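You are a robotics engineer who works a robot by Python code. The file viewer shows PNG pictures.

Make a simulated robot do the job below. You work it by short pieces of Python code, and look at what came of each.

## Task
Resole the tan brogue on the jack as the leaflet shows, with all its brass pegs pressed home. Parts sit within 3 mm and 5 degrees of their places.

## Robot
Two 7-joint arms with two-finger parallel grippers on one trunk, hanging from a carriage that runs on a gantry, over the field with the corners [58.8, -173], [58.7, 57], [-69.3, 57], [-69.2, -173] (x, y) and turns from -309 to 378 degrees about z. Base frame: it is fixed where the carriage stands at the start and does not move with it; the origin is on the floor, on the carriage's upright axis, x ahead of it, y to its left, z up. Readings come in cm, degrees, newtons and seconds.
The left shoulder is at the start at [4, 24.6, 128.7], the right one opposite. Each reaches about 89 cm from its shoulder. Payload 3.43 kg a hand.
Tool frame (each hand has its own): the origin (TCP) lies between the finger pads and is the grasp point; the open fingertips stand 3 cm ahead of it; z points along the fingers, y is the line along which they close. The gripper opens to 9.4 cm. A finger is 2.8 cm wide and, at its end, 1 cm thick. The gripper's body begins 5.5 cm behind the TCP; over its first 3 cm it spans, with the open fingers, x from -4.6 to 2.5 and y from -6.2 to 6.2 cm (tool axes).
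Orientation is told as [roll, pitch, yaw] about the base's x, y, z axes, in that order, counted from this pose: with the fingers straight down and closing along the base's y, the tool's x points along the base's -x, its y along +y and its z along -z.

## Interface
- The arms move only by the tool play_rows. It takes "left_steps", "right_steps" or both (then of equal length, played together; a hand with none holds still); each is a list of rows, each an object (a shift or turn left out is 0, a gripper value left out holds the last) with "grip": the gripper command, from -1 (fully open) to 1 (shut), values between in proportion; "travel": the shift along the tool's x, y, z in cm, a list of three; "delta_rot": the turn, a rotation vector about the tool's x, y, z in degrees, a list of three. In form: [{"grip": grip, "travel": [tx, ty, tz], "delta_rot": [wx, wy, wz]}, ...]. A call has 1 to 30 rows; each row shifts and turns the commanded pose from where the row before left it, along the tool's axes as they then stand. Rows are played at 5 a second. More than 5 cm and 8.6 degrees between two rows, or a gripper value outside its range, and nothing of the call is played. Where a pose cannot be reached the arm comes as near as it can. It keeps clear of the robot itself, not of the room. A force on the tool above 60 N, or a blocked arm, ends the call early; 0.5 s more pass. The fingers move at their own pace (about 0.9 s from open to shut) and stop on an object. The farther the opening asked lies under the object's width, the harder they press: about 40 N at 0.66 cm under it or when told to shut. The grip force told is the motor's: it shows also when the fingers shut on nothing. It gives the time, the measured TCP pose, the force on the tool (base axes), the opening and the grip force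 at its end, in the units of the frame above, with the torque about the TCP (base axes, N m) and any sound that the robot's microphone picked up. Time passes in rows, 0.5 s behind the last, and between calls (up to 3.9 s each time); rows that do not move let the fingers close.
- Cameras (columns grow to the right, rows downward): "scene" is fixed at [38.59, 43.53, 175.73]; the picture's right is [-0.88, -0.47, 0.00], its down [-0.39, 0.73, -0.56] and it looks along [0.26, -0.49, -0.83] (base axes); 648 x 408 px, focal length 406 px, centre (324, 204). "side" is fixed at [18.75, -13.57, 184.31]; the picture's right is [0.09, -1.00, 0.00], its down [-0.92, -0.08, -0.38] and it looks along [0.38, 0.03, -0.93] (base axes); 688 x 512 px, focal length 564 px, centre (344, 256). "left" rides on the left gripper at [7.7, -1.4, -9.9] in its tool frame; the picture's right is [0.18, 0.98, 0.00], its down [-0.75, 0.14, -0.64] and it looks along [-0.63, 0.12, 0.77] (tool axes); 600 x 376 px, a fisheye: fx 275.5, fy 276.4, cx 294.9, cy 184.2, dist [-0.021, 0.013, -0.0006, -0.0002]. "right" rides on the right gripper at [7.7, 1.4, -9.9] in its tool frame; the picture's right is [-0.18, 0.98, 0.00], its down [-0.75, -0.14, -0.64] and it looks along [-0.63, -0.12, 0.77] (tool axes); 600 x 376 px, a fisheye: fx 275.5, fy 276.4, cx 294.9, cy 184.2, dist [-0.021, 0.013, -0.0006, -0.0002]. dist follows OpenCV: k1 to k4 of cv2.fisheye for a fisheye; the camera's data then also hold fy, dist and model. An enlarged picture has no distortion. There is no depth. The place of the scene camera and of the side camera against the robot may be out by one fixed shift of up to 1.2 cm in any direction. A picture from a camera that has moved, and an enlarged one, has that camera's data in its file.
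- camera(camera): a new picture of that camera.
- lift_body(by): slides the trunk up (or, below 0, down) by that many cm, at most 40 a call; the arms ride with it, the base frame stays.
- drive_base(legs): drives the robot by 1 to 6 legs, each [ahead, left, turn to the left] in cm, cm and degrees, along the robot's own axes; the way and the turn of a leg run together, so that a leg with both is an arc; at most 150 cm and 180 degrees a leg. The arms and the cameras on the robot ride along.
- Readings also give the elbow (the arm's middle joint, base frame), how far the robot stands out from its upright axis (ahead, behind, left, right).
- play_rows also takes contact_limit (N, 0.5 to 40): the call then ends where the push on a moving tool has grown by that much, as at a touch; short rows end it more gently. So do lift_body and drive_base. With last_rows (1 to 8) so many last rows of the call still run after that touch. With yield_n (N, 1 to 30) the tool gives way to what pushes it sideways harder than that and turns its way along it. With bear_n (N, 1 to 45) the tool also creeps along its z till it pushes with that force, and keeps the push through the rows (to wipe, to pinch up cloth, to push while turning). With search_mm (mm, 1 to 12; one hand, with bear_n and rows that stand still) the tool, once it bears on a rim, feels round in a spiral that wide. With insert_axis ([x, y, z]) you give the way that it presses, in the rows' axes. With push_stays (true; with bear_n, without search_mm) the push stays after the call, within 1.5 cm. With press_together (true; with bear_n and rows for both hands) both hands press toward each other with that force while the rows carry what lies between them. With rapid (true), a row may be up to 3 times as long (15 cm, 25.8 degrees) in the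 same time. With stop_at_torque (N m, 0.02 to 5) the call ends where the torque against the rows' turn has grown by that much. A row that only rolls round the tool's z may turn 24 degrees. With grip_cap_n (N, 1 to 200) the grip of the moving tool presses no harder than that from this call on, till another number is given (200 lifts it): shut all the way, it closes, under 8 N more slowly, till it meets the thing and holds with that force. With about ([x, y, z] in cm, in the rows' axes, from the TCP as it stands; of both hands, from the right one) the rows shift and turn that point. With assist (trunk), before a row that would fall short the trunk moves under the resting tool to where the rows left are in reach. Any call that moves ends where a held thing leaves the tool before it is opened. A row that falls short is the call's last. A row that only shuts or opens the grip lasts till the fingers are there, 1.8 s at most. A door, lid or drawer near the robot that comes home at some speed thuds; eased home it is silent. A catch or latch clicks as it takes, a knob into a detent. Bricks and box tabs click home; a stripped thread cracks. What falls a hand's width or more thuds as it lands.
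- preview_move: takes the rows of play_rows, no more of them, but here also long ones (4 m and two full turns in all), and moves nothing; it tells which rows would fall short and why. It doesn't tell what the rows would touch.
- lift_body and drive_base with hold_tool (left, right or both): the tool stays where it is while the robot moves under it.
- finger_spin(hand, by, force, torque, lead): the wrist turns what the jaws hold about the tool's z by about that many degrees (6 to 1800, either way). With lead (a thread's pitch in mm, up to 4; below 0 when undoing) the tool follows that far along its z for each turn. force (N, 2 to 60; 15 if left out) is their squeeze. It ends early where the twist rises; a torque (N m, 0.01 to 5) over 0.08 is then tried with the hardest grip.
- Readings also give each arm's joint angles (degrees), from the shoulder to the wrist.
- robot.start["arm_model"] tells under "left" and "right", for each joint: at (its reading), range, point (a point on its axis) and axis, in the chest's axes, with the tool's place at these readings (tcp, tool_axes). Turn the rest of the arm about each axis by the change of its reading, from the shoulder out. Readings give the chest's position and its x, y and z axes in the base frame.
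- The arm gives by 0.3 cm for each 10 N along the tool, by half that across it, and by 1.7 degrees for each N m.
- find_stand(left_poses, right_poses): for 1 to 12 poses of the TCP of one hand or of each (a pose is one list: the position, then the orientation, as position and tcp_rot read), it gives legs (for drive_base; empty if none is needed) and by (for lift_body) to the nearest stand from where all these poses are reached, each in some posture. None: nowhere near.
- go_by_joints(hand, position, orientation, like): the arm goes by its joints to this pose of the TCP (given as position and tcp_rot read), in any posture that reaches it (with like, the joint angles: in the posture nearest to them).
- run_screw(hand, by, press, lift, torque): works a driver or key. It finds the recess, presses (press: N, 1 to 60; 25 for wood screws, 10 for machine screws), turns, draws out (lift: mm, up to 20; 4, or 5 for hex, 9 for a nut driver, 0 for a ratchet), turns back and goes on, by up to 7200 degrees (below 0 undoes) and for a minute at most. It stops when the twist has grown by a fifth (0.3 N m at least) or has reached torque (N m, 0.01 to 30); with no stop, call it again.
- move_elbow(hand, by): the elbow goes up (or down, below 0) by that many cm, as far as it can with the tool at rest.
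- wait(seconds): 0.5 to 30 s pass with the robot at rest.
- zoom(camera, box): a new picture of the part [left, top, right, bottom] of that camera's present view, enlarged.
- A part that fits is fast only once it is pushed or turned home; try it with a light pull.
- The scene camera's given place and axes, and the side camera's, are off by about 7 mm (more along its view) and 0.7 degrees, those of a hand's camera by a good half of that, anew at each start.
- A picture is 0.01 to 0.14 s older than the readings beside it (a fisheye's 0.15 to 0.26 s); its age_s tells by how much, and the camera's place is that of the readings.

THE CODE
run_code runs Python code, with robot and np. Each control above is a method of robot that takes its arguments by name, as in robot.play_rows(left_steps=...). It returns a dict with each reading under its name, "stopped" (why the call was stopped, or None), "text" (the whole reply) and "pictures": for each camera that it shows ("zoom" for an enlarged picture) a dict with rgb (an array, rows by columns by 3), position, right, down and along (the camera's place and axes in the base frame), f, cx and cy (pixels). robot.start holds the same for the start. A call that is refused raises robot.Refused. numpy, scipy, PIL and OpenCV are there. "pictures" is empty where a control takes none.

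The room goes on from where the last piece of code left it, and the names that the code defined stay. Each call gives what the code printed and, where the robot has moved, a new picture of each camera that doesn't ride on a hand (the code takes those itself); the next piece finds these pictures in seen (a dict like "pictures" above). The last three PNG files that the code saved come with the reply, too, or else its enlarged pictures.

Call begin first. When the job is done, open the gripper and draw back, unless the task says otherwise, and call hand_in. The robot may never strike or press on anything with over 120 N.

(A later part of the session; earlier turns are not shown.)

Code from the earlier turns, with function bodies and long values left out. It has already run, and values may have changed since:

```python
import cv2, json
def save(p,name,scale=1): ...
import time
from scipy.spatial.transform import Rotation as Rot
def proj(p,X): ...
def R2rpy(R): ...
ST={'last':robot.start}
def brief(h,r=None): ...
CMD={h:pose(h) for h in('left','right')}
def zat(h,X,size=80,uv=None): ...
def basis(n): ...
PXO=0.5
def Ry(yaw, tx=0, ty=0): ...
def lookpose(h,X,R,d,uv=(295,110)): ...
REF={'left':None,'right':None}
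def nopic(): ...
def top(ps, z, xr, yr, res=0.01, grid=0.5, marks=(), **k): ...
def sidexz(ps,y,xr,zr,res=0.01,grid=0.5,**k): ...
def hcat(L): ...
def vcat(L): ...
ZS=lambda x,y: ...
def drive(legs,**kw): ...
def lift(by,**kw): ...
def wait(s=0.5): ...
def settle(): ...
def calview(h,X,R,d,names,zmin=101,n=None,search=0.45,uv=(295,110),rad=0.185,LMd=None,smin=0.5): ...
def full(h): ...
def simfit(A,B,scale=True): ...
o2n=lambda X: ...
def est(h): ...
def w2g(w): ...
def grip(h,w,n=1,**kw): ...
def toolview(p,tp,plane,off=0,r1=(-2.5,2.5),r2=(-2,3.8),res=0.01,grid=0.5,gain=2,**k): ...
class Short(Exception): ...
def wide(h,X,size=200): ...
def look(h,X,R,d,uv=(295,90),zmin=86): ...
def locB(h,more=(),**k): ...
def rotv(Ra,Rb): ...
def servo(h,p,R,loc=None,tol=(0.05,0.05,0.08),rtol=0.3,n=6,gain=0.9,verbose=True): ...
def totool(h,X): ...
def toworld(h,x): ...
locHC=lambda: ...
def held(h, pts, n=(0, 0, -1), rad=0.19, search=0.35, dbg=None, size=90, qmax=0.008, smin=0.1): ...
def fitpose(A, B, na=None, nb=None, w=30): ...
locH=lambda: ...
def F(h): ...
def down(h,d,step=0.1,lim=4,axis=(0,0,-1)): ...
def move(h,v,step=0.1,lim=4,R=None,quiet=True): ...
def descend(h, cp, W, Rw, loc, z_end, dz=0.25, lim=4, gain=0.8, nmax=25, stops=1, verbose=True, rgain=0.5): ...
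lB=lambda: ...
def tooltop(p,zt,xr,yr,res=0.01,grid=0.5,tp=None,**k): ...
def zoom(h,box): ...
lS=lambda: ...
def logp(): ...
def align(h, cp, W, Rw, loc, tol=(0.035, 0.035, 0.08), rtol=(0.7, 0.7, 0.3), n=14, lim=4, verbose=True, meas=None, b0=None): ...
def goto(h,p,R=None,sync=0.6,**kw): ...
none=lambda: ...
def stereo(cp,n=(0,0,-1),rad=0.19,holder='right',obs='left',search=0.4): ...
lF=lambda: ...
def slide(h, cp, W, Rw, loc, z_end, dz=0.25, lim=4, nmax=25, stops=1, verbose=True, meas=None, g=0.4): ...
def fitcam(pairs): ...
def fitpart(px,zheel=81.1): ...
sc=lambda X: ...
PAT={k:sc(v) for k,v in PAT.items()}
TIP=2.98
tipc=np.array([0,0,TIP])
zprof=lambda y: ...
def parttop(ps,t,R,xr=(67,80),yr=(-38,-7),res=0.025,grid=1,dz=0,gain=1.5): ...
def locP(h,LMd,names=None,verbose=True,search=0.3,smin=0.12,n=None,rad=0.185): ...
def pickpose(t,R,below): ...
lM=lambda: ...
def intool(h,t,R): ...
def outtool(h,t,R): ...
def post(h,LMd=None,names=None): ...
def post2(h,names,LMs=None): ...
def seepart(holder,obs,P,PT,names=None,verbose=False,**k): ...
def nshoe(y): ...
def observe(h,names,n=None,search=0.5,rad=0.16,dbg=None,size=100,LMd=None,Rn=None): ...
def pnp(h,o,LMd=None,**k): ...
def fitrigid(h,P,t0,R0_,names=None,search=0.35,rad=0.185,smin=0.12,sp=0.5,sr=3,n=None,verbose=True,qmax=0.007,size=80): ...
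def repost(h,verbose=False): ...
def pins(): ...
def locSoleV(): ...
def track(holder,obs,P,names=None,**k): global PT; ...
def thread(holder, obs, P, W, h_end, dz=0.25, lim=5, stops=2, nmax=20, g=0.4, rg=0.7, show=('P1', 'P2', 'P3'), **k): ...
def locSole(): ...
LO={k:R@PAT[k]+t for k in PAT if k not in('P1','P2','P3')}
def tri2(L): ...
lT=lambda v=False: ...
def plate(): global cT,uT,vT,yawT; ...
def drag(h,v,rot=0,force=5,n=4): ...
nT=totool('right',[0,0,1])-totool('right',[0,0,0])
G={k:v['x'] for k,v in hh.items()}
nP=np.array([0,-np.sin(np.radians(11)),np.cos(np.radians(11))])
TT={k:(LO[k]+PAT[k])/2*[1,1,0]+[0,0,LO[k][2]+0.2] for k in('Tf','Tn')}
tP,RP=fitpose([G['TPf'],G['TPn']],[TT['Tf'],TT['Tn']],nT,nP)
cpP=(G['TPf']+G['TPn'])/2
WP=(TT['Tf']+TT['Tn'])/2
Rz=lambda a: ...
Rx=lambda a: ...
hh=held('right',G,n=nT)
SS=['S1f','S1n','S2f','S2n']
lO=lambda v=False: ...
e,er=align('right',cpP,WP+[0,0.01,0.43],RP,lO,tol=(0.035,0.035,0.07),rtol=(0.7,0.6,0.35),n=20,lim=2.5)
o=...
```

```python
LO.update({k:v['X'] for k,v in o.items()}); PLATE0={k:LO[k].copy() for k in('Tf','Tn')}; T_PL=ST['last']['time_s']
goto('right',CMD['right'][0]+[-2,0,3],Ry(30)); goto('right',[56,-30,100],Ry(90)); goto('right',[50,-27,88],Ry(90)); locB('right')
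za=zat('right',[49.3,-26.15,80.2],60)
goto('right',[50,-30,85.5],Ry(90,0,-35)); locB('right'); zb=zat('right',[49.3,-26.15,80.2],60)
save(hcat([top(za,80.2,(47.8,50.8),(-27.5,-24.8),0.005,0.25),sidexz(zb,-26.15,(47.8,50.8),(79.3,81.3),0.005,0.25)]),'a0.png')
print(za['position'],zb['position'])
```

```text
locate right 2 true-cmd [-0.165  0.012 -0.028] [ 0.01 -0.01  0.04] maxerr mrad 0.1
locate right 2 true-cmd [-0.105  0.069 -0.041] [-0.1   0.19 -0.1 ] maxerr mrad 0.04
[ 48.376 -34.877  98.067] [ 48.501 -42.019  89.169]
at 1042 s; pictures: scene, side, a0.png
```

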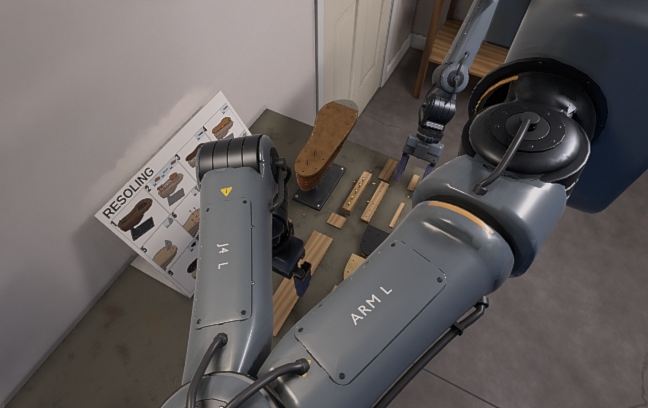

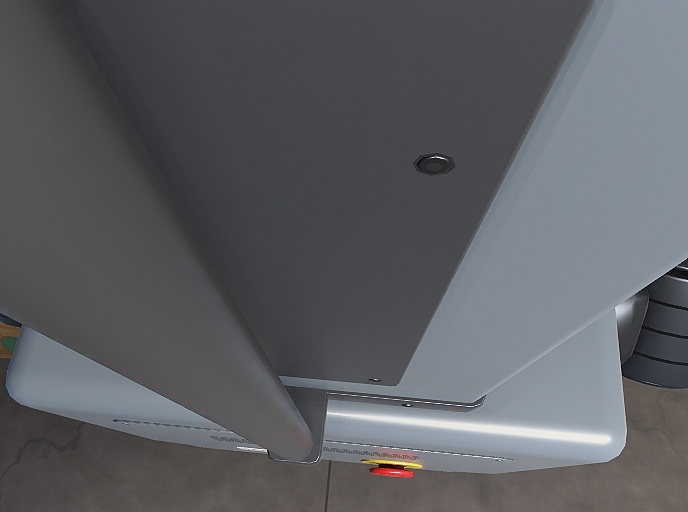

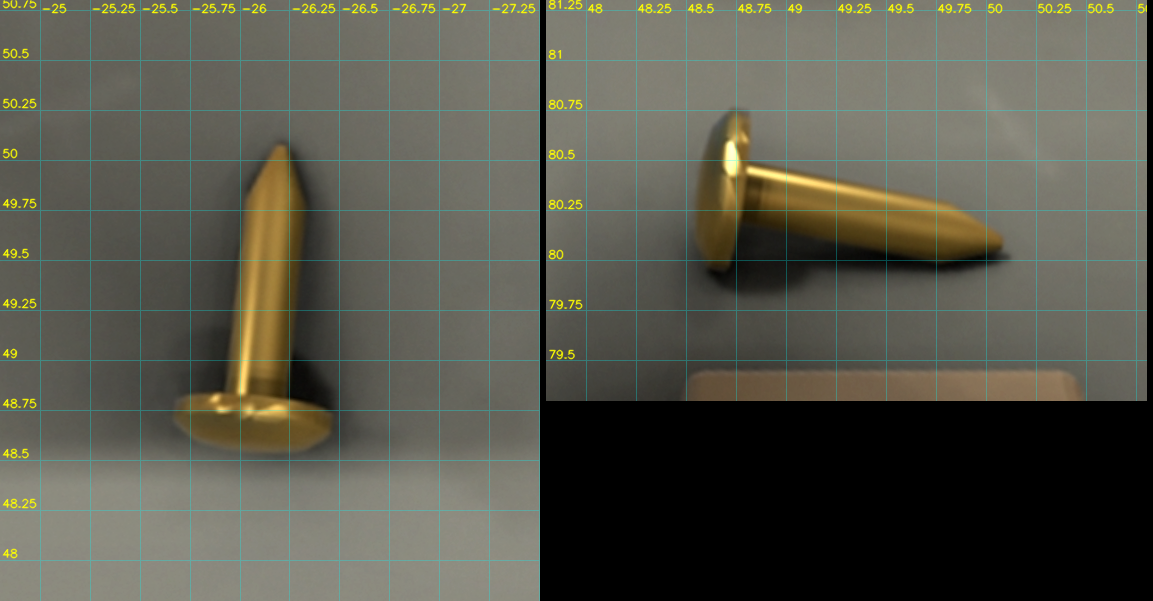

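```python
from scipy.optimize import minimize
HEAD=[(-0.2,0.14),(-0.16,0.28),(-0.09,0.375),(0,0.375)]
def shaft(L): return [(0,0.147),(L-0.3,0.147),(L,0.035)]
_th=np.linspace(0,2*np.pi,20,endpoint=False)
def pegpolys(p,O,d,L=1.3,part=None):
    e1,e2,d=basis(d); C=np.cos(_th)[:,None]*e1+np.sin(_th)[:,None]*e2; out=[]
    for prof in (HEAD,shaft(L)):
        X=np.concatenate([O+s*d+r*C for s,r in prof]); out.append(cv2.convexHull((proj(p,X)-PXO).astype(np.float32))[:,0])
    return out
def brass(rgb):
    I=cv2.GaussianBlur(rgb.astype(np.float32),(0,0),0.8); R,G,B=I[...,0],I[...,1],I[...,2]; S=R+G+B+25
    sc=((G-B)-0.5*np.abs(R-G-0.1*R))/S
    sc=np.where((I.min(2)>150)&(R>235)&(G>200),0.16,sc)
    return np.clip((sc-0.085)/0.04,-1,1)
def occ_tool(p,tp,w):
    # what the fingers hide, for a peg between them
    return None
def render(p,O,d,L,box):
    x0,y0,x1,y1=box; M=np.zeros((y1-y0,x1-x0),np.uint8)
    for P in pegpolys(p,O,d,L): cv2.fillConvexPoly(M,np.round((P-[x0,y0])*16).astype(np.int32),255,cv2.LINE_AA,4)
    return M/255.
def finger_mask(rgb):
    I=cv2.GaussianBlur(rgb.astype(np.float32),(0,0),1.0); return (I[...,2]-np.maximum(I[...,0],I[...,1]))/(I.sum(2)+20)>0.03
def pegfit(views,par,x0,scale,L=1.3,prior=None,starts=None,neutral=True):
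    pre=[]
    for p in views:
        O,d=par(np.array(x0,float)); c=proj(p,O+d*L/2)[0]; r=p['f']*(L/2+1.3)/np.linalg.norm(O-p['position'])
        box=[int(max(0,c[0]-r)),int(max(0,c[1]-r)),int(min(600,c[0]+r)),int(min(600,c[1]+r))]
        S=brass(p['rgb'])
        if neutral: S=np.where(finger_mask(p['rgb']),-0.05,S)
        S=S[box[1]:box[3],box[0]:box[2]]; a=(p['f']/np.linalg.norm(O-p['position']))**2
        pre.append((p,box,S,a))
    def cost(x):
        O,d=par(x); c=-sum((render(p,O,d,L,b)*S).sum()/a for p,b,S,a in pre)
        return c+(prior(x) if prior else 0)
    cand=[np.array(x0,float)]+[np.array(s,float) for s in (starts or [])]; cand.sort(key=cost); best=None
    for x in cand[:2]:
        for f in(1,0.25):
            s=minimize(cost,x,method='Nelder-Mead',options=dict(initial_simplex=np.vstack([x,x+np.diag(np.array(scale)*f)]),xatol=0.002,fatol=2e-4,maxfev=350)); x=s.x
        if best is None or s.fun<best.fun: best=s
    return best.x,-best.fun
def pegshow(p,O,d,L=1.3,size=300,rot=0,extra=()):
    c=proj(p,O+d*L/2)[0]; r=p['f']*(L/2+0.9)/np.linalg.norm(O-p['position']); k=size/(2*r)
    M=np.array([[k,0,size/2-k*(c[0]-PXO)],[0,k,size/2-k*(c[1]-PXO)]]); I=cv2.warpAffine(np.clip(p['rgb']*1.3,0,255).astype(np.uint8),M,(size,size))
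    for P in pegpolys(p,O,d,L): cv2.polylines(I,[np.round((P@M[:,:2].T+M[:,2])*16).astype(np.int32)],True,(0,255,255),1,cv2.LINE_AA,4)
    for X in extra: q=(proj(p,X)[0]-PXO)@M[:,:2].T+M[:,2]; cv2.drawMarker(I,(int(q[0]),int(q[1])),(255,0,0),cv2.MARKER_CROSS,9,1)
    return np.ascontiguousarray(np.rot90(I,rot))
TILT=np.radians(12)
def lying(x): a=np.radians(x[2]); return np.array([x[0],x[1],80.355]),np.array([np.cos(a)*np.cos(TILT),np.sin(a)*np.cos(TILT),-np.sin(TILT)])
def findlying(views,x,y,a,rad=0.5,arange=40):
    st=[(x+dx,y+dy,a+da) for dx in np.arange(-rad,rad+.01,0.2) for dy in np.arange(-rad,rad+.01,0.2) for da in np.arange(-arange,arange+1,20)]
    q,s=pegfit(views,lying,[x,y,a],[0.1,0.1,8],starts=st,neutral=False); print('peg at',q.round(3),'score',round(s/len(views),3)); return q
t0=time.time()
for v in([za],[zb],[za,zb]): q=findlying(v,48.7,-26.1,0)
print(time.time()-t0)
save(hcat([pegshow(p,*lying(q)) for p in(za,zb)]),'a0.png')
```

```text
peg at [ 48.773 -26.151  -0.215] score 0.444
peg at [ 48.777 -26.141  -1.293] score 0.414
peg at [ 48.774 -26.148  -0.44 ] score 0.428
1.502840280532837
at 1042 s; pictures: a0.png
```

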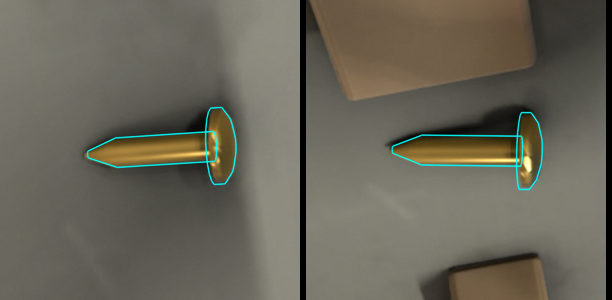

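```python
HX=1.0
def locpeg(h,q,verbose=False):
    # shift the hand's pose estimate so that the lying peg appears at q
    REF[h]=None; settle(); t,R=est(h); O,d=lying(q); z=zat(h,O+0.6*d,50)
    x,s=pegfit([z],lying,q,[0.1,0.1,5],starts=[(q[0]+dx,q[1]+dy,q[2]) for dx in(-.2,0,.2) for dy in(-.2,0,.2)],prior=lambda x:1e-4*(x[2]-q[2])**2)
    if verbose: print('locpeg',(x-q).round(3),round(s,2))
    if s>0.15: REF[h]=(ST['last'],(t-np.r_[x[:2]-q[:2],0],R))
    else: print('locpeg: weak',round(s,2))
    return z,x
def touch(h,lim=2.5,dz=0.15,n=8):
    for i in range(n):
        if not move(h,[0,0,-dz],lim=lim,step=0.08): return True
    return False
def heldpeg(h,x0=None,size=60):
    # peg in the tool frame from the hand's own camera; its head is centred between the pads
    settle(); t,R=est(h); x0=x0 if x0 is not None else [HX,2.62,12,0]
    def par(x):
        a,b=np.radians(x[2:4]); return t+R@np.array([x[0],0,x[1]]),R@np.array([np.cos(a)*np.cos(b),np.sin(b),np.sin(a)*np.cos(b)])
    O,d=par(np.array(x0,float)); z=zat(h,O+0.7*d,size)
    x,s=pegfit([z],par,x0,[0.1,0.05,4,4],prior=lambda x:((x[1]-x0[1])/0.05)**2*0.01+((x[2]-x0[2])/6)**2*0.01,starts=[np.array(x0)+[dx,0,0,db] for dx in(-.15,0,.15) for db in(-15,0,15)])
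    return x,s,z,par(x)
def pickpeg(h,q,yaw=None,open_=1.6):
    O,d=lying(q); psi=q[2]+180 if yaw is None else yaw; R=Ry(psi); cp=np.array([HX,0,TIP]); W=np.r_[O[:2],80.03]
    grip(h,open_,n=2,grip_cap_n=200); goto(h,W+[0,0,2.0]-R@cp,R)
    settle(); REF[h]=None; z=zat(h,O+0.6*d,60); q=findlying([z],*q,rad=0.3,arange=20); O,d=lying(q); W=np.r_[O[:2],80.03]; R=Ry(q[2]+180)
    lp=lambda:locpeg(h,q)
    align(h,cp,W+[0,0,0.9],R,lp,tol=0.1,rtol=1.5,n=3,verbose=False)
    align(h,cp,W+[0,0,0.2],R,lp,tol=(0.06,0.06,0.1),rtol=1.0,n=6,lim=2.5)
    touch(h,dz=0.12,n=4); z,x=locpeg(h,q); print('head in tool',totool(h,O).round(3),'tip z',toworld(h,tipc)[2].round(2))
    grip(h,0,n=1,grip_cap_n=7); settle(); w0=ST['last'][h+'_grip_width']
    move(h,[0,0,0.8],lim=None,step=0.2); x,s,z2,(O2,d2)=heldpeg(h); print('held',x.round(2),round(s,2),'w',w0,ST['last'][h+'_grip_width'],'gf',ST['last'][h+'_grasp_force'])
    return x,s,pegshow(z2,O2,d2)
goto('right',[49,-26.1,88],Ry(135)); 
x,s,im=pickpeg('right',q)
save(hcat([im,cv2.resize(zat('right',toworld('right',tipc),100)['rgb'],(450,450))]),'a0.png')
```

```text
right width 1.56 gf 0.1 F [0.0, 0.7, 0.5]
peg at [ 48.9   -26.134  -0.359] score 0.483
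align 2 err [0.054 0.019 0.022] [ 0.17  0.   -0.25] F [-0.1 -0.4  0.3]
head in tool [0.94  0.033 2.616] tip z 79.99
right width 0.62 gf 7.4 F [0.0, -0.4, 0.2]
held [  0.95   2.61  16.01 -12.97] 0.39 w 0.62 0.62 gf 8.2
at 1064 s; pictures: scene, side, a0.png
```

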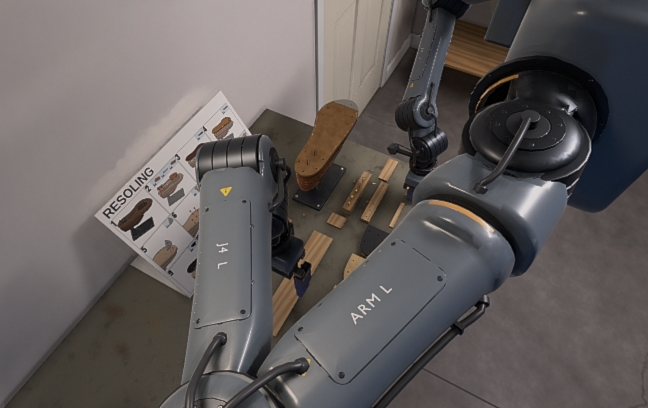

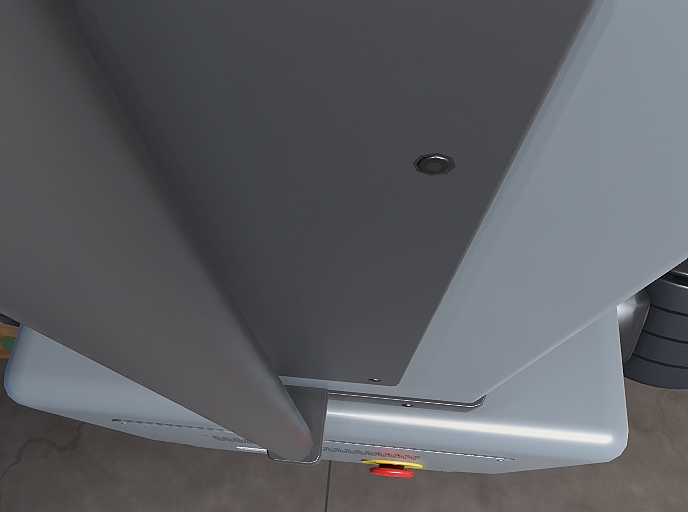

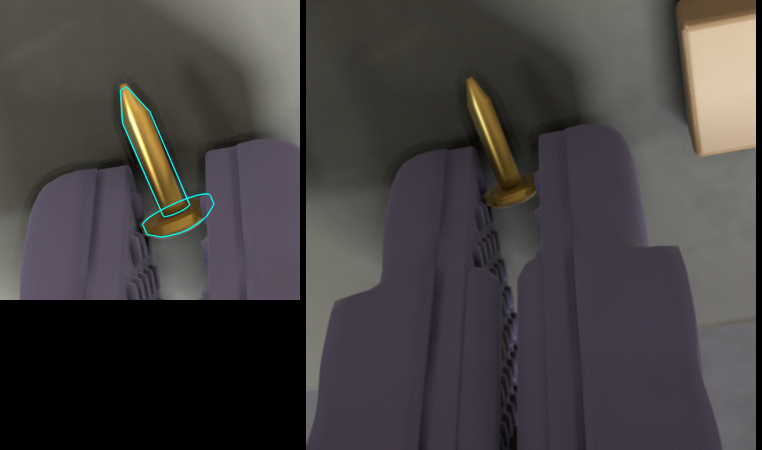

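```python
xA=x.copy()
def pegtool(x):
    a,b=np.radians(x[2:4]); return np.array([x[0],x[4] if len(x)>4 else 0,x[1]]),np.array([np.cos(a)*np.cos(b),np.sin(b),np.sin(a)*np.cos(b)])
def uprightR(d,heading=90,frac=1.0):
    # tool turned so that d (tool frame) points down, the fingers heading that way (90: toward +y)
    d=np.array(d,float); d[1]*=frac; d/=np.linalg.norm(d); f=np.array([0,0,1.])-d*d[2]; f/=np.linalg.norm(f)
    A=np.c_[d,f,np.cross(d,f)]; dw=np.array([0,0,-1.]); fw=np.array([np.cos(np.radians(heading)),np.sin(np.radians(heading)),0]); B=np.c_[dw,fw,np.cross(dw,fw)]
    return B@A.T
goto('right',[52,-28,92],Ry(135),step=1.5); goto('right',[58,-36,104],Ry(90),step=2)
x,s,z2,_=heldpeg('right',xA); print(x.round(2),s); xA=x
Op,dp=pegtool(xA); Ru=uprightR(dp); print(R2rpy(Ru)); cpT=Op+1.3*dp
goto('right',[66,-38,108],Ry(90,0,-40),step=2); goto('right',LO['Tn']+[0,0,4]-Ru@cpT,Ru,step=2); brief('right')
Rl=Ry(305,0,-12); pl=lookpose('left',[73.3,-32,98.5],Rl,27,(295,120)); print(pl); goto('left',[62,-5,112],Ry(290)); goto('left',pl,Rl); brief('left')
FF=['S1f','S1n','S2f','S2n','Tf','Tn']
o=locP('left',LO,['S1f','S1n','S2f','S2n']); ot=observe('left',['Tf','Tn'],rad=0.185,LMd=LO,search=0.3); print('plate drift',{k:(v['X']-PLATE0[k]).round(3) for k,v in ot.items()})
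za=zat('right',toworld('right',Op+0.7*dp),60); zb=zat('left',toworld('right',Op+0.7*dp),45)
save(hcat([pegshow(za,toworld('right',Op),est('right')[1]@dp),pegshow(zb,toworld('right',Op),est('right')[1]@dp,rot=2),np.rot90(zat('left',[73.3,-33,99.5],130)['rgb'],2)]),'a0.png')
```

```text
[  0.94   2.62  18.52 -13.36] 0.2695047930862203
[ 36.791 -67.306  50.971]
  !! off target [ 0.22 -0.42  0.22] 0.28
right pos [72.58, -37.29, 104.22] rot [37.2, -67.4, 50.6] F [-0.6, 0.9, -0.5] T [-0.01, 0.02, 0.02] w 0.62 gf 8.6 q [55.5, 65.7, -96.4, 87.3, -19.7, 55.4, 46.5] stop None
[ 68.672 -26.984 111.103]
left pos [68.75, -27.08, 111.02] rot [-0.4, -12.1, -55.2] F [0.4, -0.3, -0.4] T [0.0, -0.03, -0.03] w 9.39 gf 0.0 q [92.6, -9.7, -104.8, 90.3, -66.0, -5.8, 134.6] stop None
locP left ['S1f', 'S1n', 'S2f', 'S2n'] true-cmd [-0.036  0.047  0.089] maxerr 0.11
plate drift {'Tf': array([0.001, 0.008, 0.001]), 'Tn': array([0.001, 0.008, 0.001])}
at 1079 s; pictures: scene, side, a0.png
```

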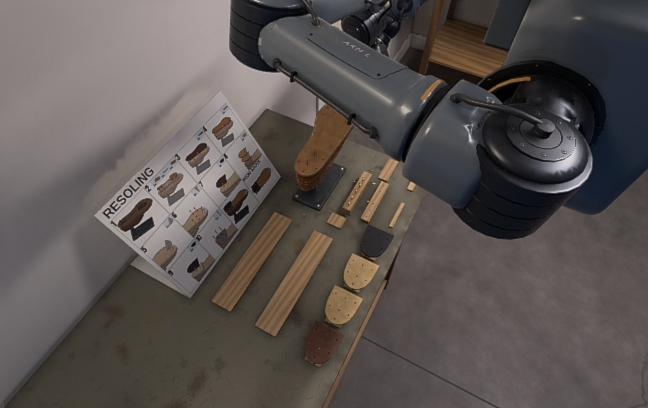

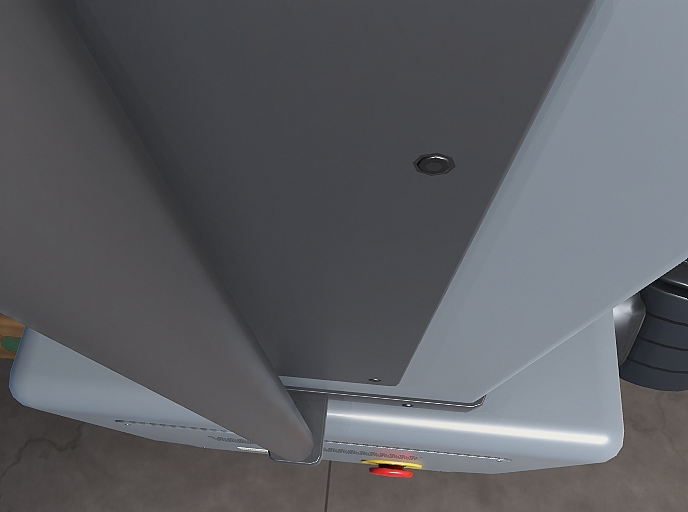

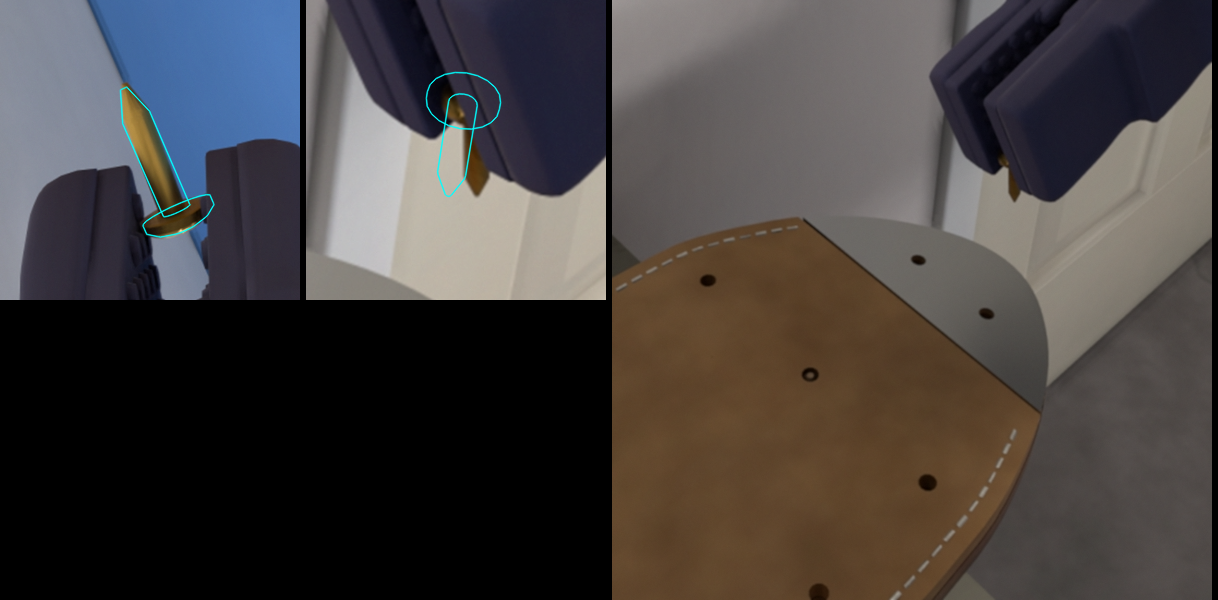

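```python
def stereopeg(x0,L=1.3,holder='right',obs='left',shots=None):
    settle(); t,R=est(holder); Op,dp=pegtool(x0); c=t+R@(Op+0.5*L*dp)
    za,zb=shots or (zat(holder,c,60 if L<2 else 90),zat(obs,c,45 if L<2 else 60))
    def par(x): O,d=pegtool(x); return t+R@O,R@d
    x0=np.r_[x0[:4],0] if len(x0)==4 else np.array(x0,float)
    x,s=pegfit([za,zb],par,x0,[0.08,0.08,6,4,0.04],L=L,prior=lambda x:(x[4]/0.05)**2*0.004+((x[1]-x0[1])/0.1)**2*0.004,starts=[x0+[dx,0,da,0,0] for dx in(-.1,0,.1) for da in(-30,-20,-10,0,10,20)])
    return x,s,hcat([pegshow(za,*par(x),L=L),pegshow(zb,*par(x),L=L,rot=2)])
x,s,im=stereopeg(xA); print(x.round(3),s); save(im,'a0.png',1.3)
```

```text
[  1.085   2.414  12.897 -11.194   0.024] 0.27819364981259176
at 1079 s; pictures: a0.png
```

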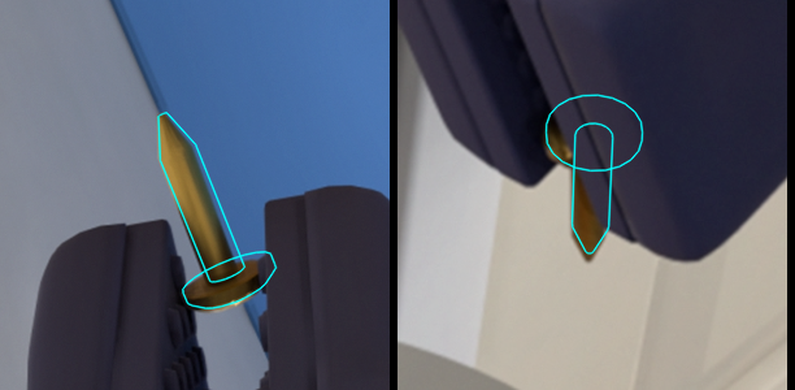

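```python
LPOSE={'n':(305,0,-12),'m':(270,0,-15),'f':(235,0,-15)}
def leftpost(key,X,d=26,names=None,LMd=None):
    R=Ry(*LPOSE[key]); goto('left',lookpose('left',X,R,d,(295,120)),R); settle()
    return locP('left',LMd or LO,names or FF,verbose=False)
def multipeg(x0,shots,tp,L=1.3,za=None):
    t,R=tp; x0=np.r_[x0[:5],0,0,0] if len(x0)>=5 else np.r_[x0[:4],0,0,0,0]
    def par(x): O,d=pegtool(x[:5]); return t+x[5:]+R@O,R@d
    pre=[]
    for p in shots+[za]:
        O,d=par(x0); c=proj(p,O+d*L/2)[0]; dist=np.linalg.norm(O-p['position']); r=p['f']*(L/2+1.2)/dist
        box=[int(max(0,c[0]-r)),int(max(0,c[1]-r)),int(min(600,c[0]+r)),int(min(600,c[1]+r))]
        S=np.where(finger_mask(p['rgb']),-0.02,brass(p['rgb'])); pre.append((p,box,S[box[1]:box[3],box[0]:box[2]],(p['f']/dist)**2))
    def cost(x):
        O,d=par(x); c=0
        for p,b,S,a in pre: c-=(render(p,O-(x[5:] if p is za else 0),d,L,b)*S).sum()/a
        return c+0.003*((x[4]/0.04)**2+((x[5:]/0.06)**2).sum()+((x[1]-x0[1])/0.15)**2)
    sc=np.array([0.08,0.08,6,4,0.03,0.05,0.05,0.05]); x=min([x0+np.r_[dx,dz,da,0,0,0,0,0] for dx in(-.1,0,.1) for dz in(-.2,0,.1) for da in(-20,-10,0,10,20)],key=cost)
    for f in(1,0.5,0.25):
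        s=minimize(cost,x,method='Nelder-Mead',options=dict(initial_simplex=np.vstack([x,x+np.diag(sc*f)]),xatol=0.002,fatol=1e-4,maxfev=500)); x=s.x
    O,d=par(x); return x,-s.fun,hcat([pegshow(za,O-x[5:],d,L,size=240)]+[pegshow(p,O,d,L,rot=2,size=240) for p in shots])
def surveypeg(x0,keys=('n','f','m'),L=1.3):
    Op,dp=pegtool(x0); settle(); c=toworld('right',Op+0.5*L*dp); shots=[]
    for k in keys:
        leftpost(k,np.array([73.4,c[1]*0.5-15.5,99.3])); shots.append(zat('left',c,45))
    REF['right']=None; za=zat('right',c,60)
    x,s,im=multipeg(x0,shots,est('right'),L,za); print('peg in tool',x[:5].round(2),'hand bias',x[5:].round(2),'score',round(s,2)); return x,im
x,im=surveypeg(x); save(im,'a0.png',1.3)
```

```text
peg in tool [ 1.09  2.42 14.79 -9.79  0.  ] hand bias [-0.06  0.02  0.02] score 0.49
at 1087 s; pictures: scene, side, a0.png
```

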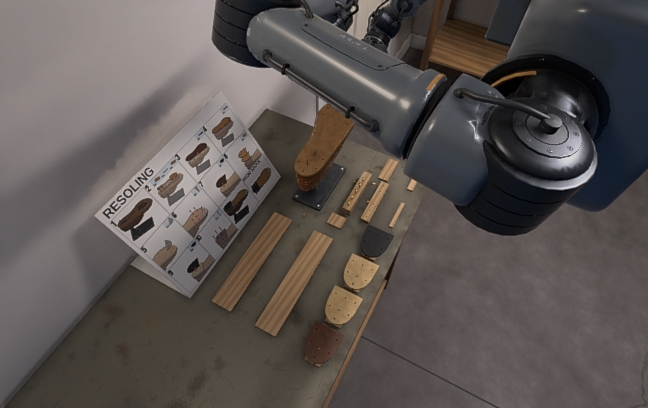

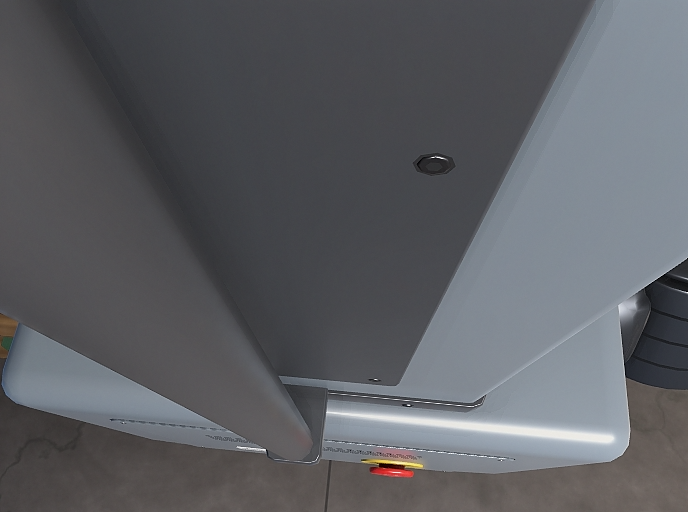

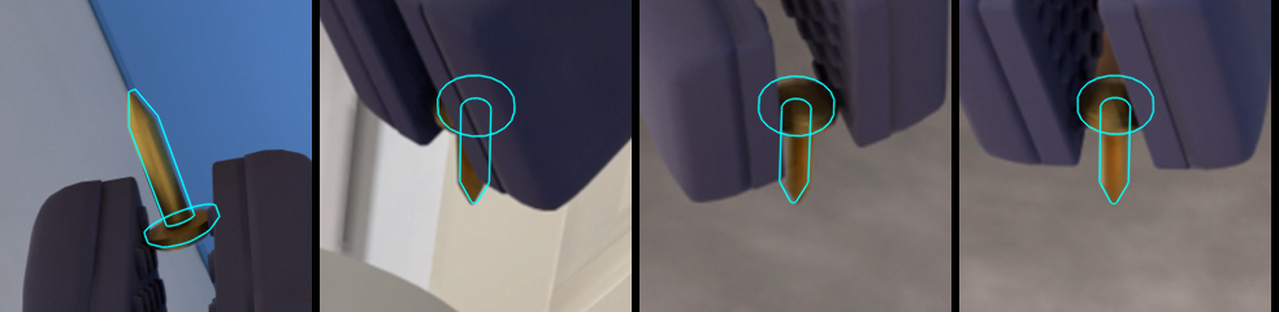

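```python
PG={'x':x[:5].copy(),'L':1.3}
def seepeg(show=None,sp=0.06,free_dir=False):
    # world place of the held peg: the right hand's reading, refined by the left camera's view
    L=PG['L']; settle(); REF['right']=None
    if PG.get('posted') is not None: repostL()
    t,R=est('right'); Op,dp=pegtool(PG['x']); O0=t+R@Op; d0=R@dp; z=zat('left',O0+0.5*L*d0,45 if L<2 else 60)
    def par(x):
        d=d0 if not free_dir else Rot.from_rotvec(np.radians([x[3],x[4],0])).as_matrix()@d0
        return O0+x[:3],d
    n=5 if free_dir else 3
    x,s=pegfit([z],par,np.zeros(n),[0.06,0.06,0.06,4,4][:n],L=L,prior=lambda x:0.003*(((x[:3]/sp)**2).sum()+((x[3:]/6)**2).sum()),starts=[np.r_[a,0,b,0,0][:n] for a in(-.1,0,.1) for b in(-.1,0,.1)])
    O,d=par(x); PG.update(O=O,d=d,s=s,z=z,dx=x)
    if s<0.05: print('   seepeg weak',round(s,2)); return O0+L*d0
    return O+L*d
def repostL(): locP('left',PG['LM'],PG['posted'],verbose=False)
def pegpic(size=300,extra=()): return pegshow(PG['z'],PG['O'],PG['d'],PG['L'],size=size,rot=2,extra=extra)
def pegalign(Hh,heading=90,frac=0.6,hover=0.22):
    Op,dp=pegtool(PG['x']); cpT=Op+PG['L']*dp; Ru=uprightR(dp,heading,frac); PG.update(cp=cpT,R=Ru)
    goto('right',Hh+[0,0,1.6]-Ru@cpT,Ru,step=1.5)
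    align('right',cpT,Hh+[0,0,0.8],Ru,None,tol=0.12,rtol=1.5,n=2,meas=seepeg,verbose=False,lim=2.5)
    e,er=align('right',cpT,Hh+[0,0,hover],Ru,None,tol=(0.05,0.05,0.09),rtol=1.5,n=10,meas=seepeg,lim=2.5); print('score',round(PG['s'],2),PG['dx'].round(2))
    return e
PG.update(posted=FF,LM=LO)
Hh=LO['Tn']; e=pegalign(Hh); ims=[pegpic(extra=[Hh])]
save(hcat(ims),'a0.png',1.3)
```

```text
align 5 err [ 0.032  0.029 -0.013] [-0.26 -0.12 -0.07] F [-0.5 -0.2  0. ]
score 0.09 [ 0.07  0.05 -0.05]
at 1098 s; pictures: scene, side, a0.png
```

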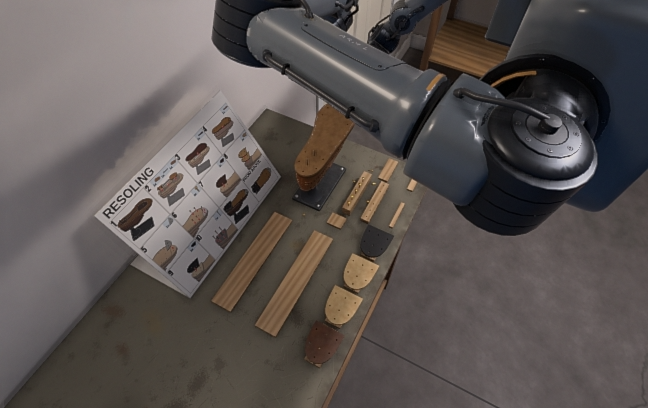

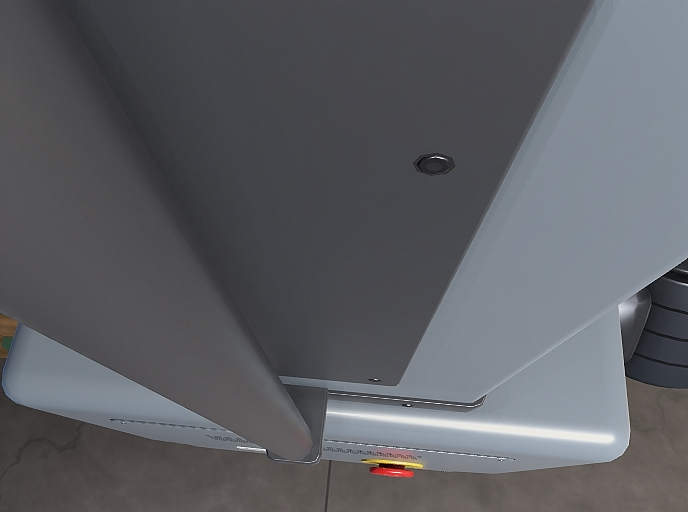

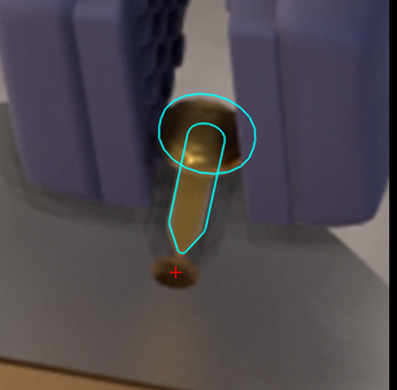

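```python
def pegdown(Hh,depth=0.8,lim=2.5,dz=0.2,pics=(1,)):
    ims=[]; REF['right']=None; bias=(PG['O']+PG['L']*PG['d'])-toworld('right',PG['cp'])
    for i in range(int(depth/dz)+5):
        ok=move('right',[0,0,-dz],lim=lim,step=0.07); settle(); X=toworld('right',PG['cp'])+bias*0.5
        print('  tip',(X-Hh).round(2),'F',F('right'),ok)
        if i in pics: seepeg(); ims.append(pegpic(extra=[Hh]))
        if not ok or Hh[2]-X[2]>depth-0.05: break
    seepeg(); ims.append(pegpic(extra=[Hh])); return ims,Hh[2]-X[2]
ims,dep=pegdown(Hh); save(hcat(ims),'a0.png',1.3)
```

```text
tip [ 0.02 -0.13 -0.01] F [-0.6 -0.8 -0.7] True
  tip [ 0.1   0.06 -0.13] F [ 0.3 -0.1 -0.4] True
  tip [ 0.18 -0.01 -0.31] F [-0.3 -0.7  1.1] True
  tip [-0.   -0.05 -0.4 ] F [1.2 0.3 3.5] True
  tip [ 0.06  0.02 -0.56] F [0.4 0.6 4.6] True
  tip [ 0.06  0.06 -0.77] F [0.6 0.4 5.4] True
at 1108 s; pictures: scene, side, a0.png
```

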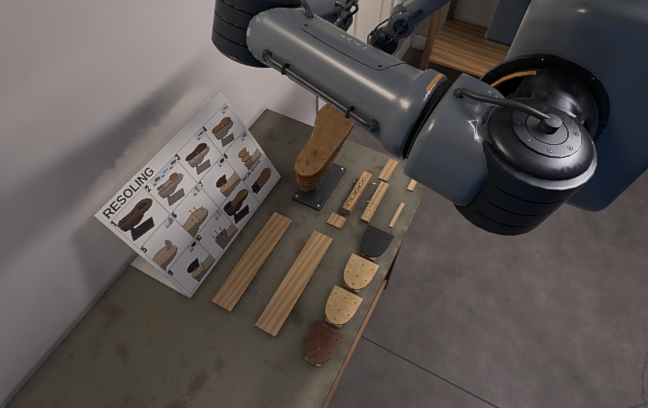

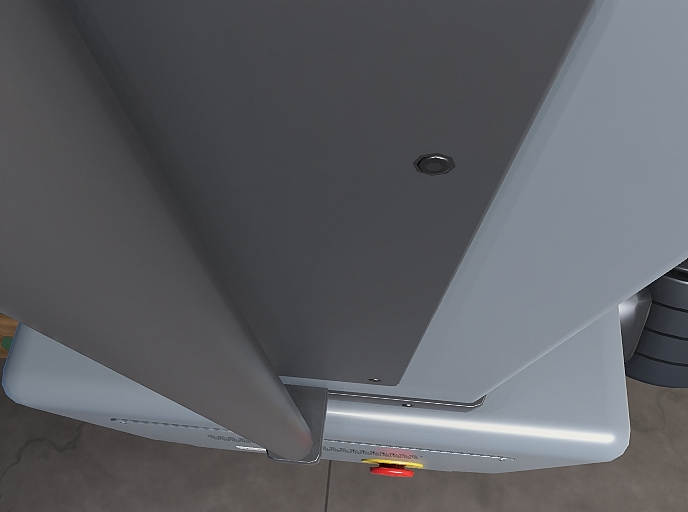

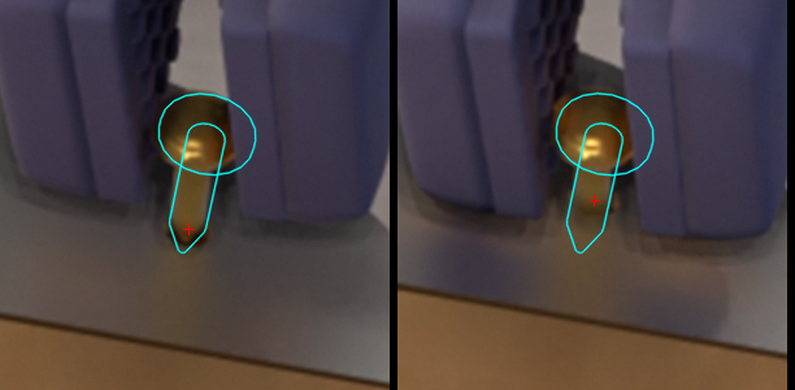

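```python
def pegrelease():
    grip('right',1.5,n=2); goto('right',CMD['right'][0]+[0,-0.3,2.0],step=0.5); goto('right',CMD['right'][0]+[0,-6,3])
def standing(h,Hh,h0=0.6,L=1.3,size=45):
    z=zat(h,Hh+[0,0,h0/2],size)
    def par(x): d=np.array([np.radians(x[1]),np.radians(x[2]),-1.]); d/=np.linalg.norm(d); return Hh-d*x[0],d
    return z,par
pegrelease(); repostL()
z=zat('left',Hh,45); a=sidexz(z,Hh[1],(Hh[0]-1.5,Hh[0]+1.5),(Hh[2]-0.8,Hh[2]+1.7),0.007,0.25)
ot=observe('left',['Tf'],rad=0.185,LMd=LO,search=0.3); print('plate drift',{k:(v['X']-PLATE0[k]).round(3) for k,v in ot.items()})
save(hcat([a,cv2.resize(np.rot90(zat('left',Hh,80)['rgb'],2),(400,400))]),'a0.png')
```

```text
right width 1.53 gf 0.0 F [0.3, 0.3, 0.8]
plate drift {'Tf': array([0.055, 0.014, 0.002])}
at 1113 s; pictures: scene, side, a0.png
```

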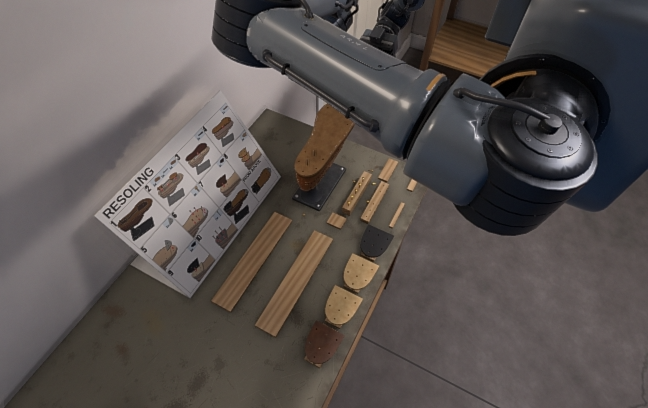

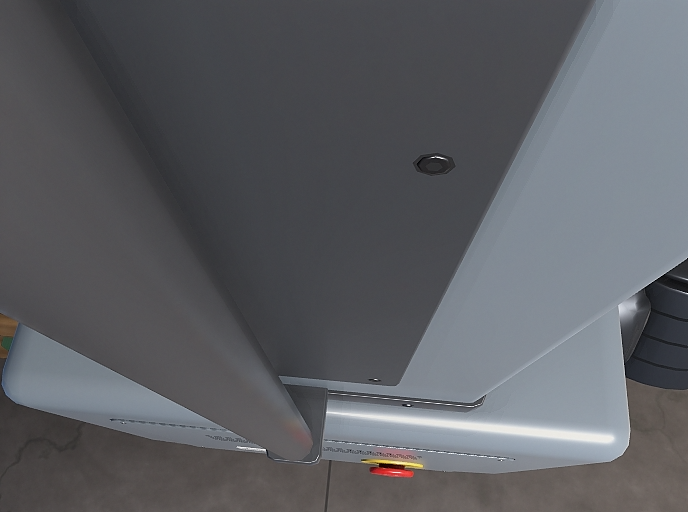

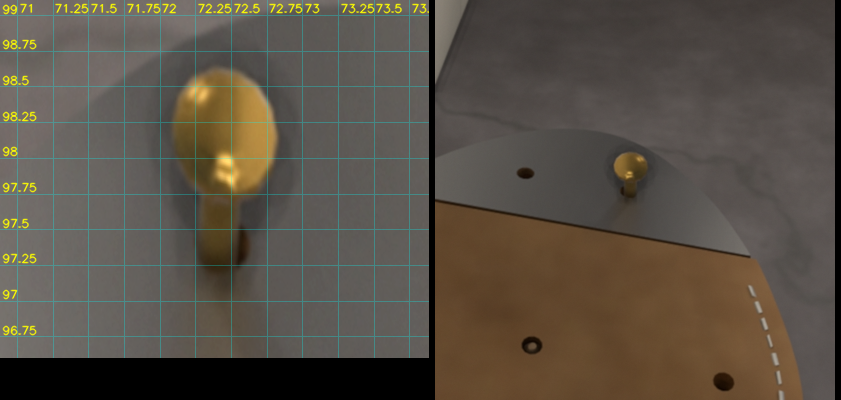

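```python
def press(Hh,top,cp=(-0.7,0.45,None),yaw=90,fmax=30,names=None,LMd=None,dz=0.15,R=None,loc=None):
    cp=np.array([cp[0],cp[1],TIP]); R=Ry(yaw) if R is None else R
    if ST['last']['right_grip_width']>0.2: grip('right',0,n=3,grip_cap_n=10)
    goto('right',np.r_[Hh[:2],top+2.0]-R@cp,R)
    lp=loc or (lambda:locP('right',LMd or LO,names or FF,verbose=False))
    align('right',cp,np.r_[Hh[:2],top+0.3],R,lp,tol=(0.1,0.1,0.15),rtol=1,n=3,verbose=False); log=[]
    for i in range(30):
        ok=move('right',[0,0,-dz],lim=None if i else 10,step=0.08); settle(); lp(); X=toworld('right',cp); f=F('right'); log.append('%.2f:%.0f'%(X[2]-Hh[2],f[2]))
        if f[2]>fmax or X[2]<Hh[2]+0.05: break
    print('press (height:N)',' '.join(log),'xy',(X-Hh)[:2].round(2),'F',f)
    goto('right',CMD['right'][0]+[0,0,3],step=0.7,sync=0.8)
goto('right',[72.5,-40,107],Ry(90,0,-35)); goto('right',[72.5,-37,105],Ry(90))
press(LO['Tn'],98.35)
goto('right',CMD['right'][0]+[0,-6,2]); repostL()
z=zat('left',Hh,45); a=sidexz(z,Hh[1],(Hh[0]-1.5,Hh[0]+1.5),(Hh[2]-0.8,Hh[2]+1.7),0.007,0.25)
ot=observe('left',['Tf'],rad=0.185,LMd=LO,search=0.3); print('plate drift',{k:(v['X']-PLATE0[k]).round(3) for k,v in ot.items()})
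save(hcat([a,cv2.resize(np.rot90(zat('left',Hh,80)['rgb'],2),(400,400))]),'a0.png')
```

```text
right width 0.0 gf 31.2 F [0.3, 0.4, -0.9]
  >> ['heard: snap']
press (height:N) 1.19:1 1.15:3 1.04:4 0.95:4 0.91:7 0.83:12 0.74:13 0.70:15 0.66:15 0.39:11 0.23:12 0.21:17 0.21:18 0.19:24 0.18:26 0.18:29 0.16:32 xy [ 0.06 -0.19] F [-7.3 -6.  32.1]
  !! off target [-0.177  0.398  0.484] 0.17
plate drift {'Tf': array([0.062, 0.027, 0.004])}
at 1151 s; pictures: scene, side, a0.png
```

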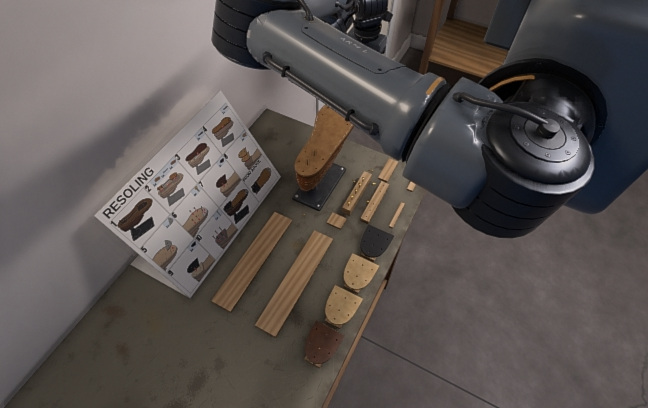

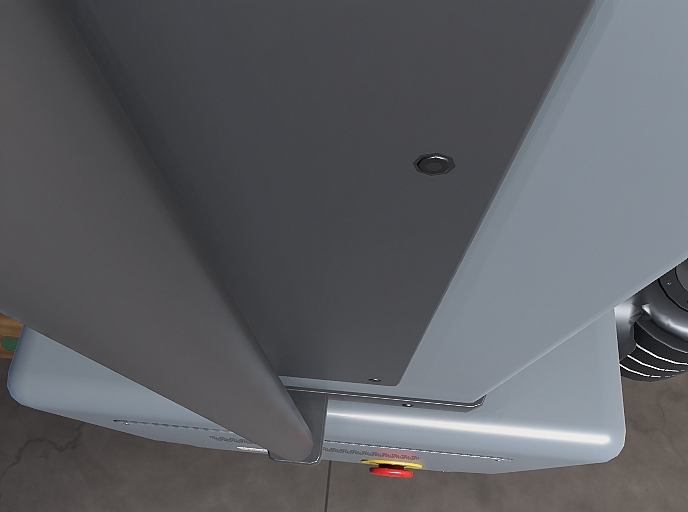

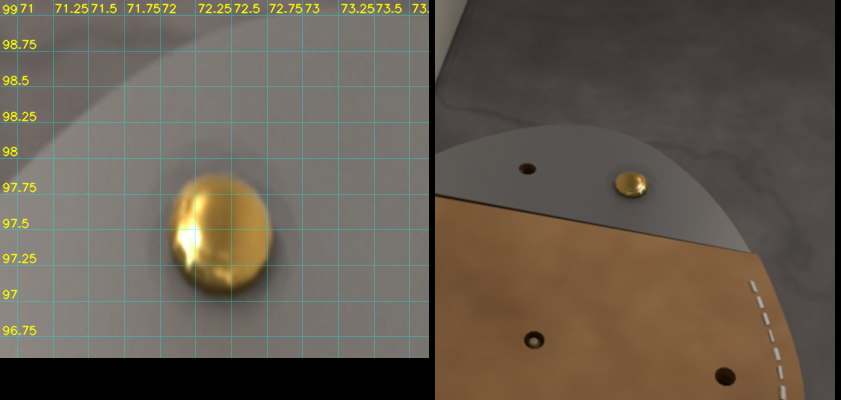

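```python
LO['Tf']=ot['Tf']['X']; FF=['S1f','S1n','S2f','S2n','Tf']; PG['posted']=FF
goto('left',[66,-2,112],Ry(270))
grip('right',7,n=2,grip_cap_n=200); goto('right',[60,-32,103],Ry(90)); 
look('right',[60.5,-24,80.3],Ry(90,0,15),24,(295,70),zmin=87); locB('right')
Q={}; ims=[]
for k,q0 in{'B':(61.85,-29.75,4),'C':(59.75,-25.35,215),'D':(58.5,-18.95,228),'E':(64.7,-23.65,-28)}.items():
    z=zat('right',[q0[0],q0[1],80.3],60); Q[k]=findlying([z],*q0,rad=0.4,arange=20); ims.append(pegshow(z,*lying(Q[k]),size=220))
z=zat('right',[60.5,-24,80.3],190)
save(vcat([hcat(ims),top(z,80.1,(55,69),(-32,-16),0.018,1)]),'a0.png'); print(z['position'])
```

```text
right width 7.0 gf 0.0 F [0.3, -0.6, -0.1]
locate right 6 true-cmd [-0.013  0.013  0.048] [ 0.04  0.1  -0.02] maxerr mrad 0.15
peg at [ 61.831 -29.763   5.595] score 0.821
peg at [ 59.709 -25.399 215.483] score 0.493
peg at [ 58.494 -19.009 225.198] score 0.505
peg at [ 64.717 -23.673 -27.957] score 0.563
[ 59.383 -24.445 104.369]
at 1161 s; pictures: scene, side, a0.png
```

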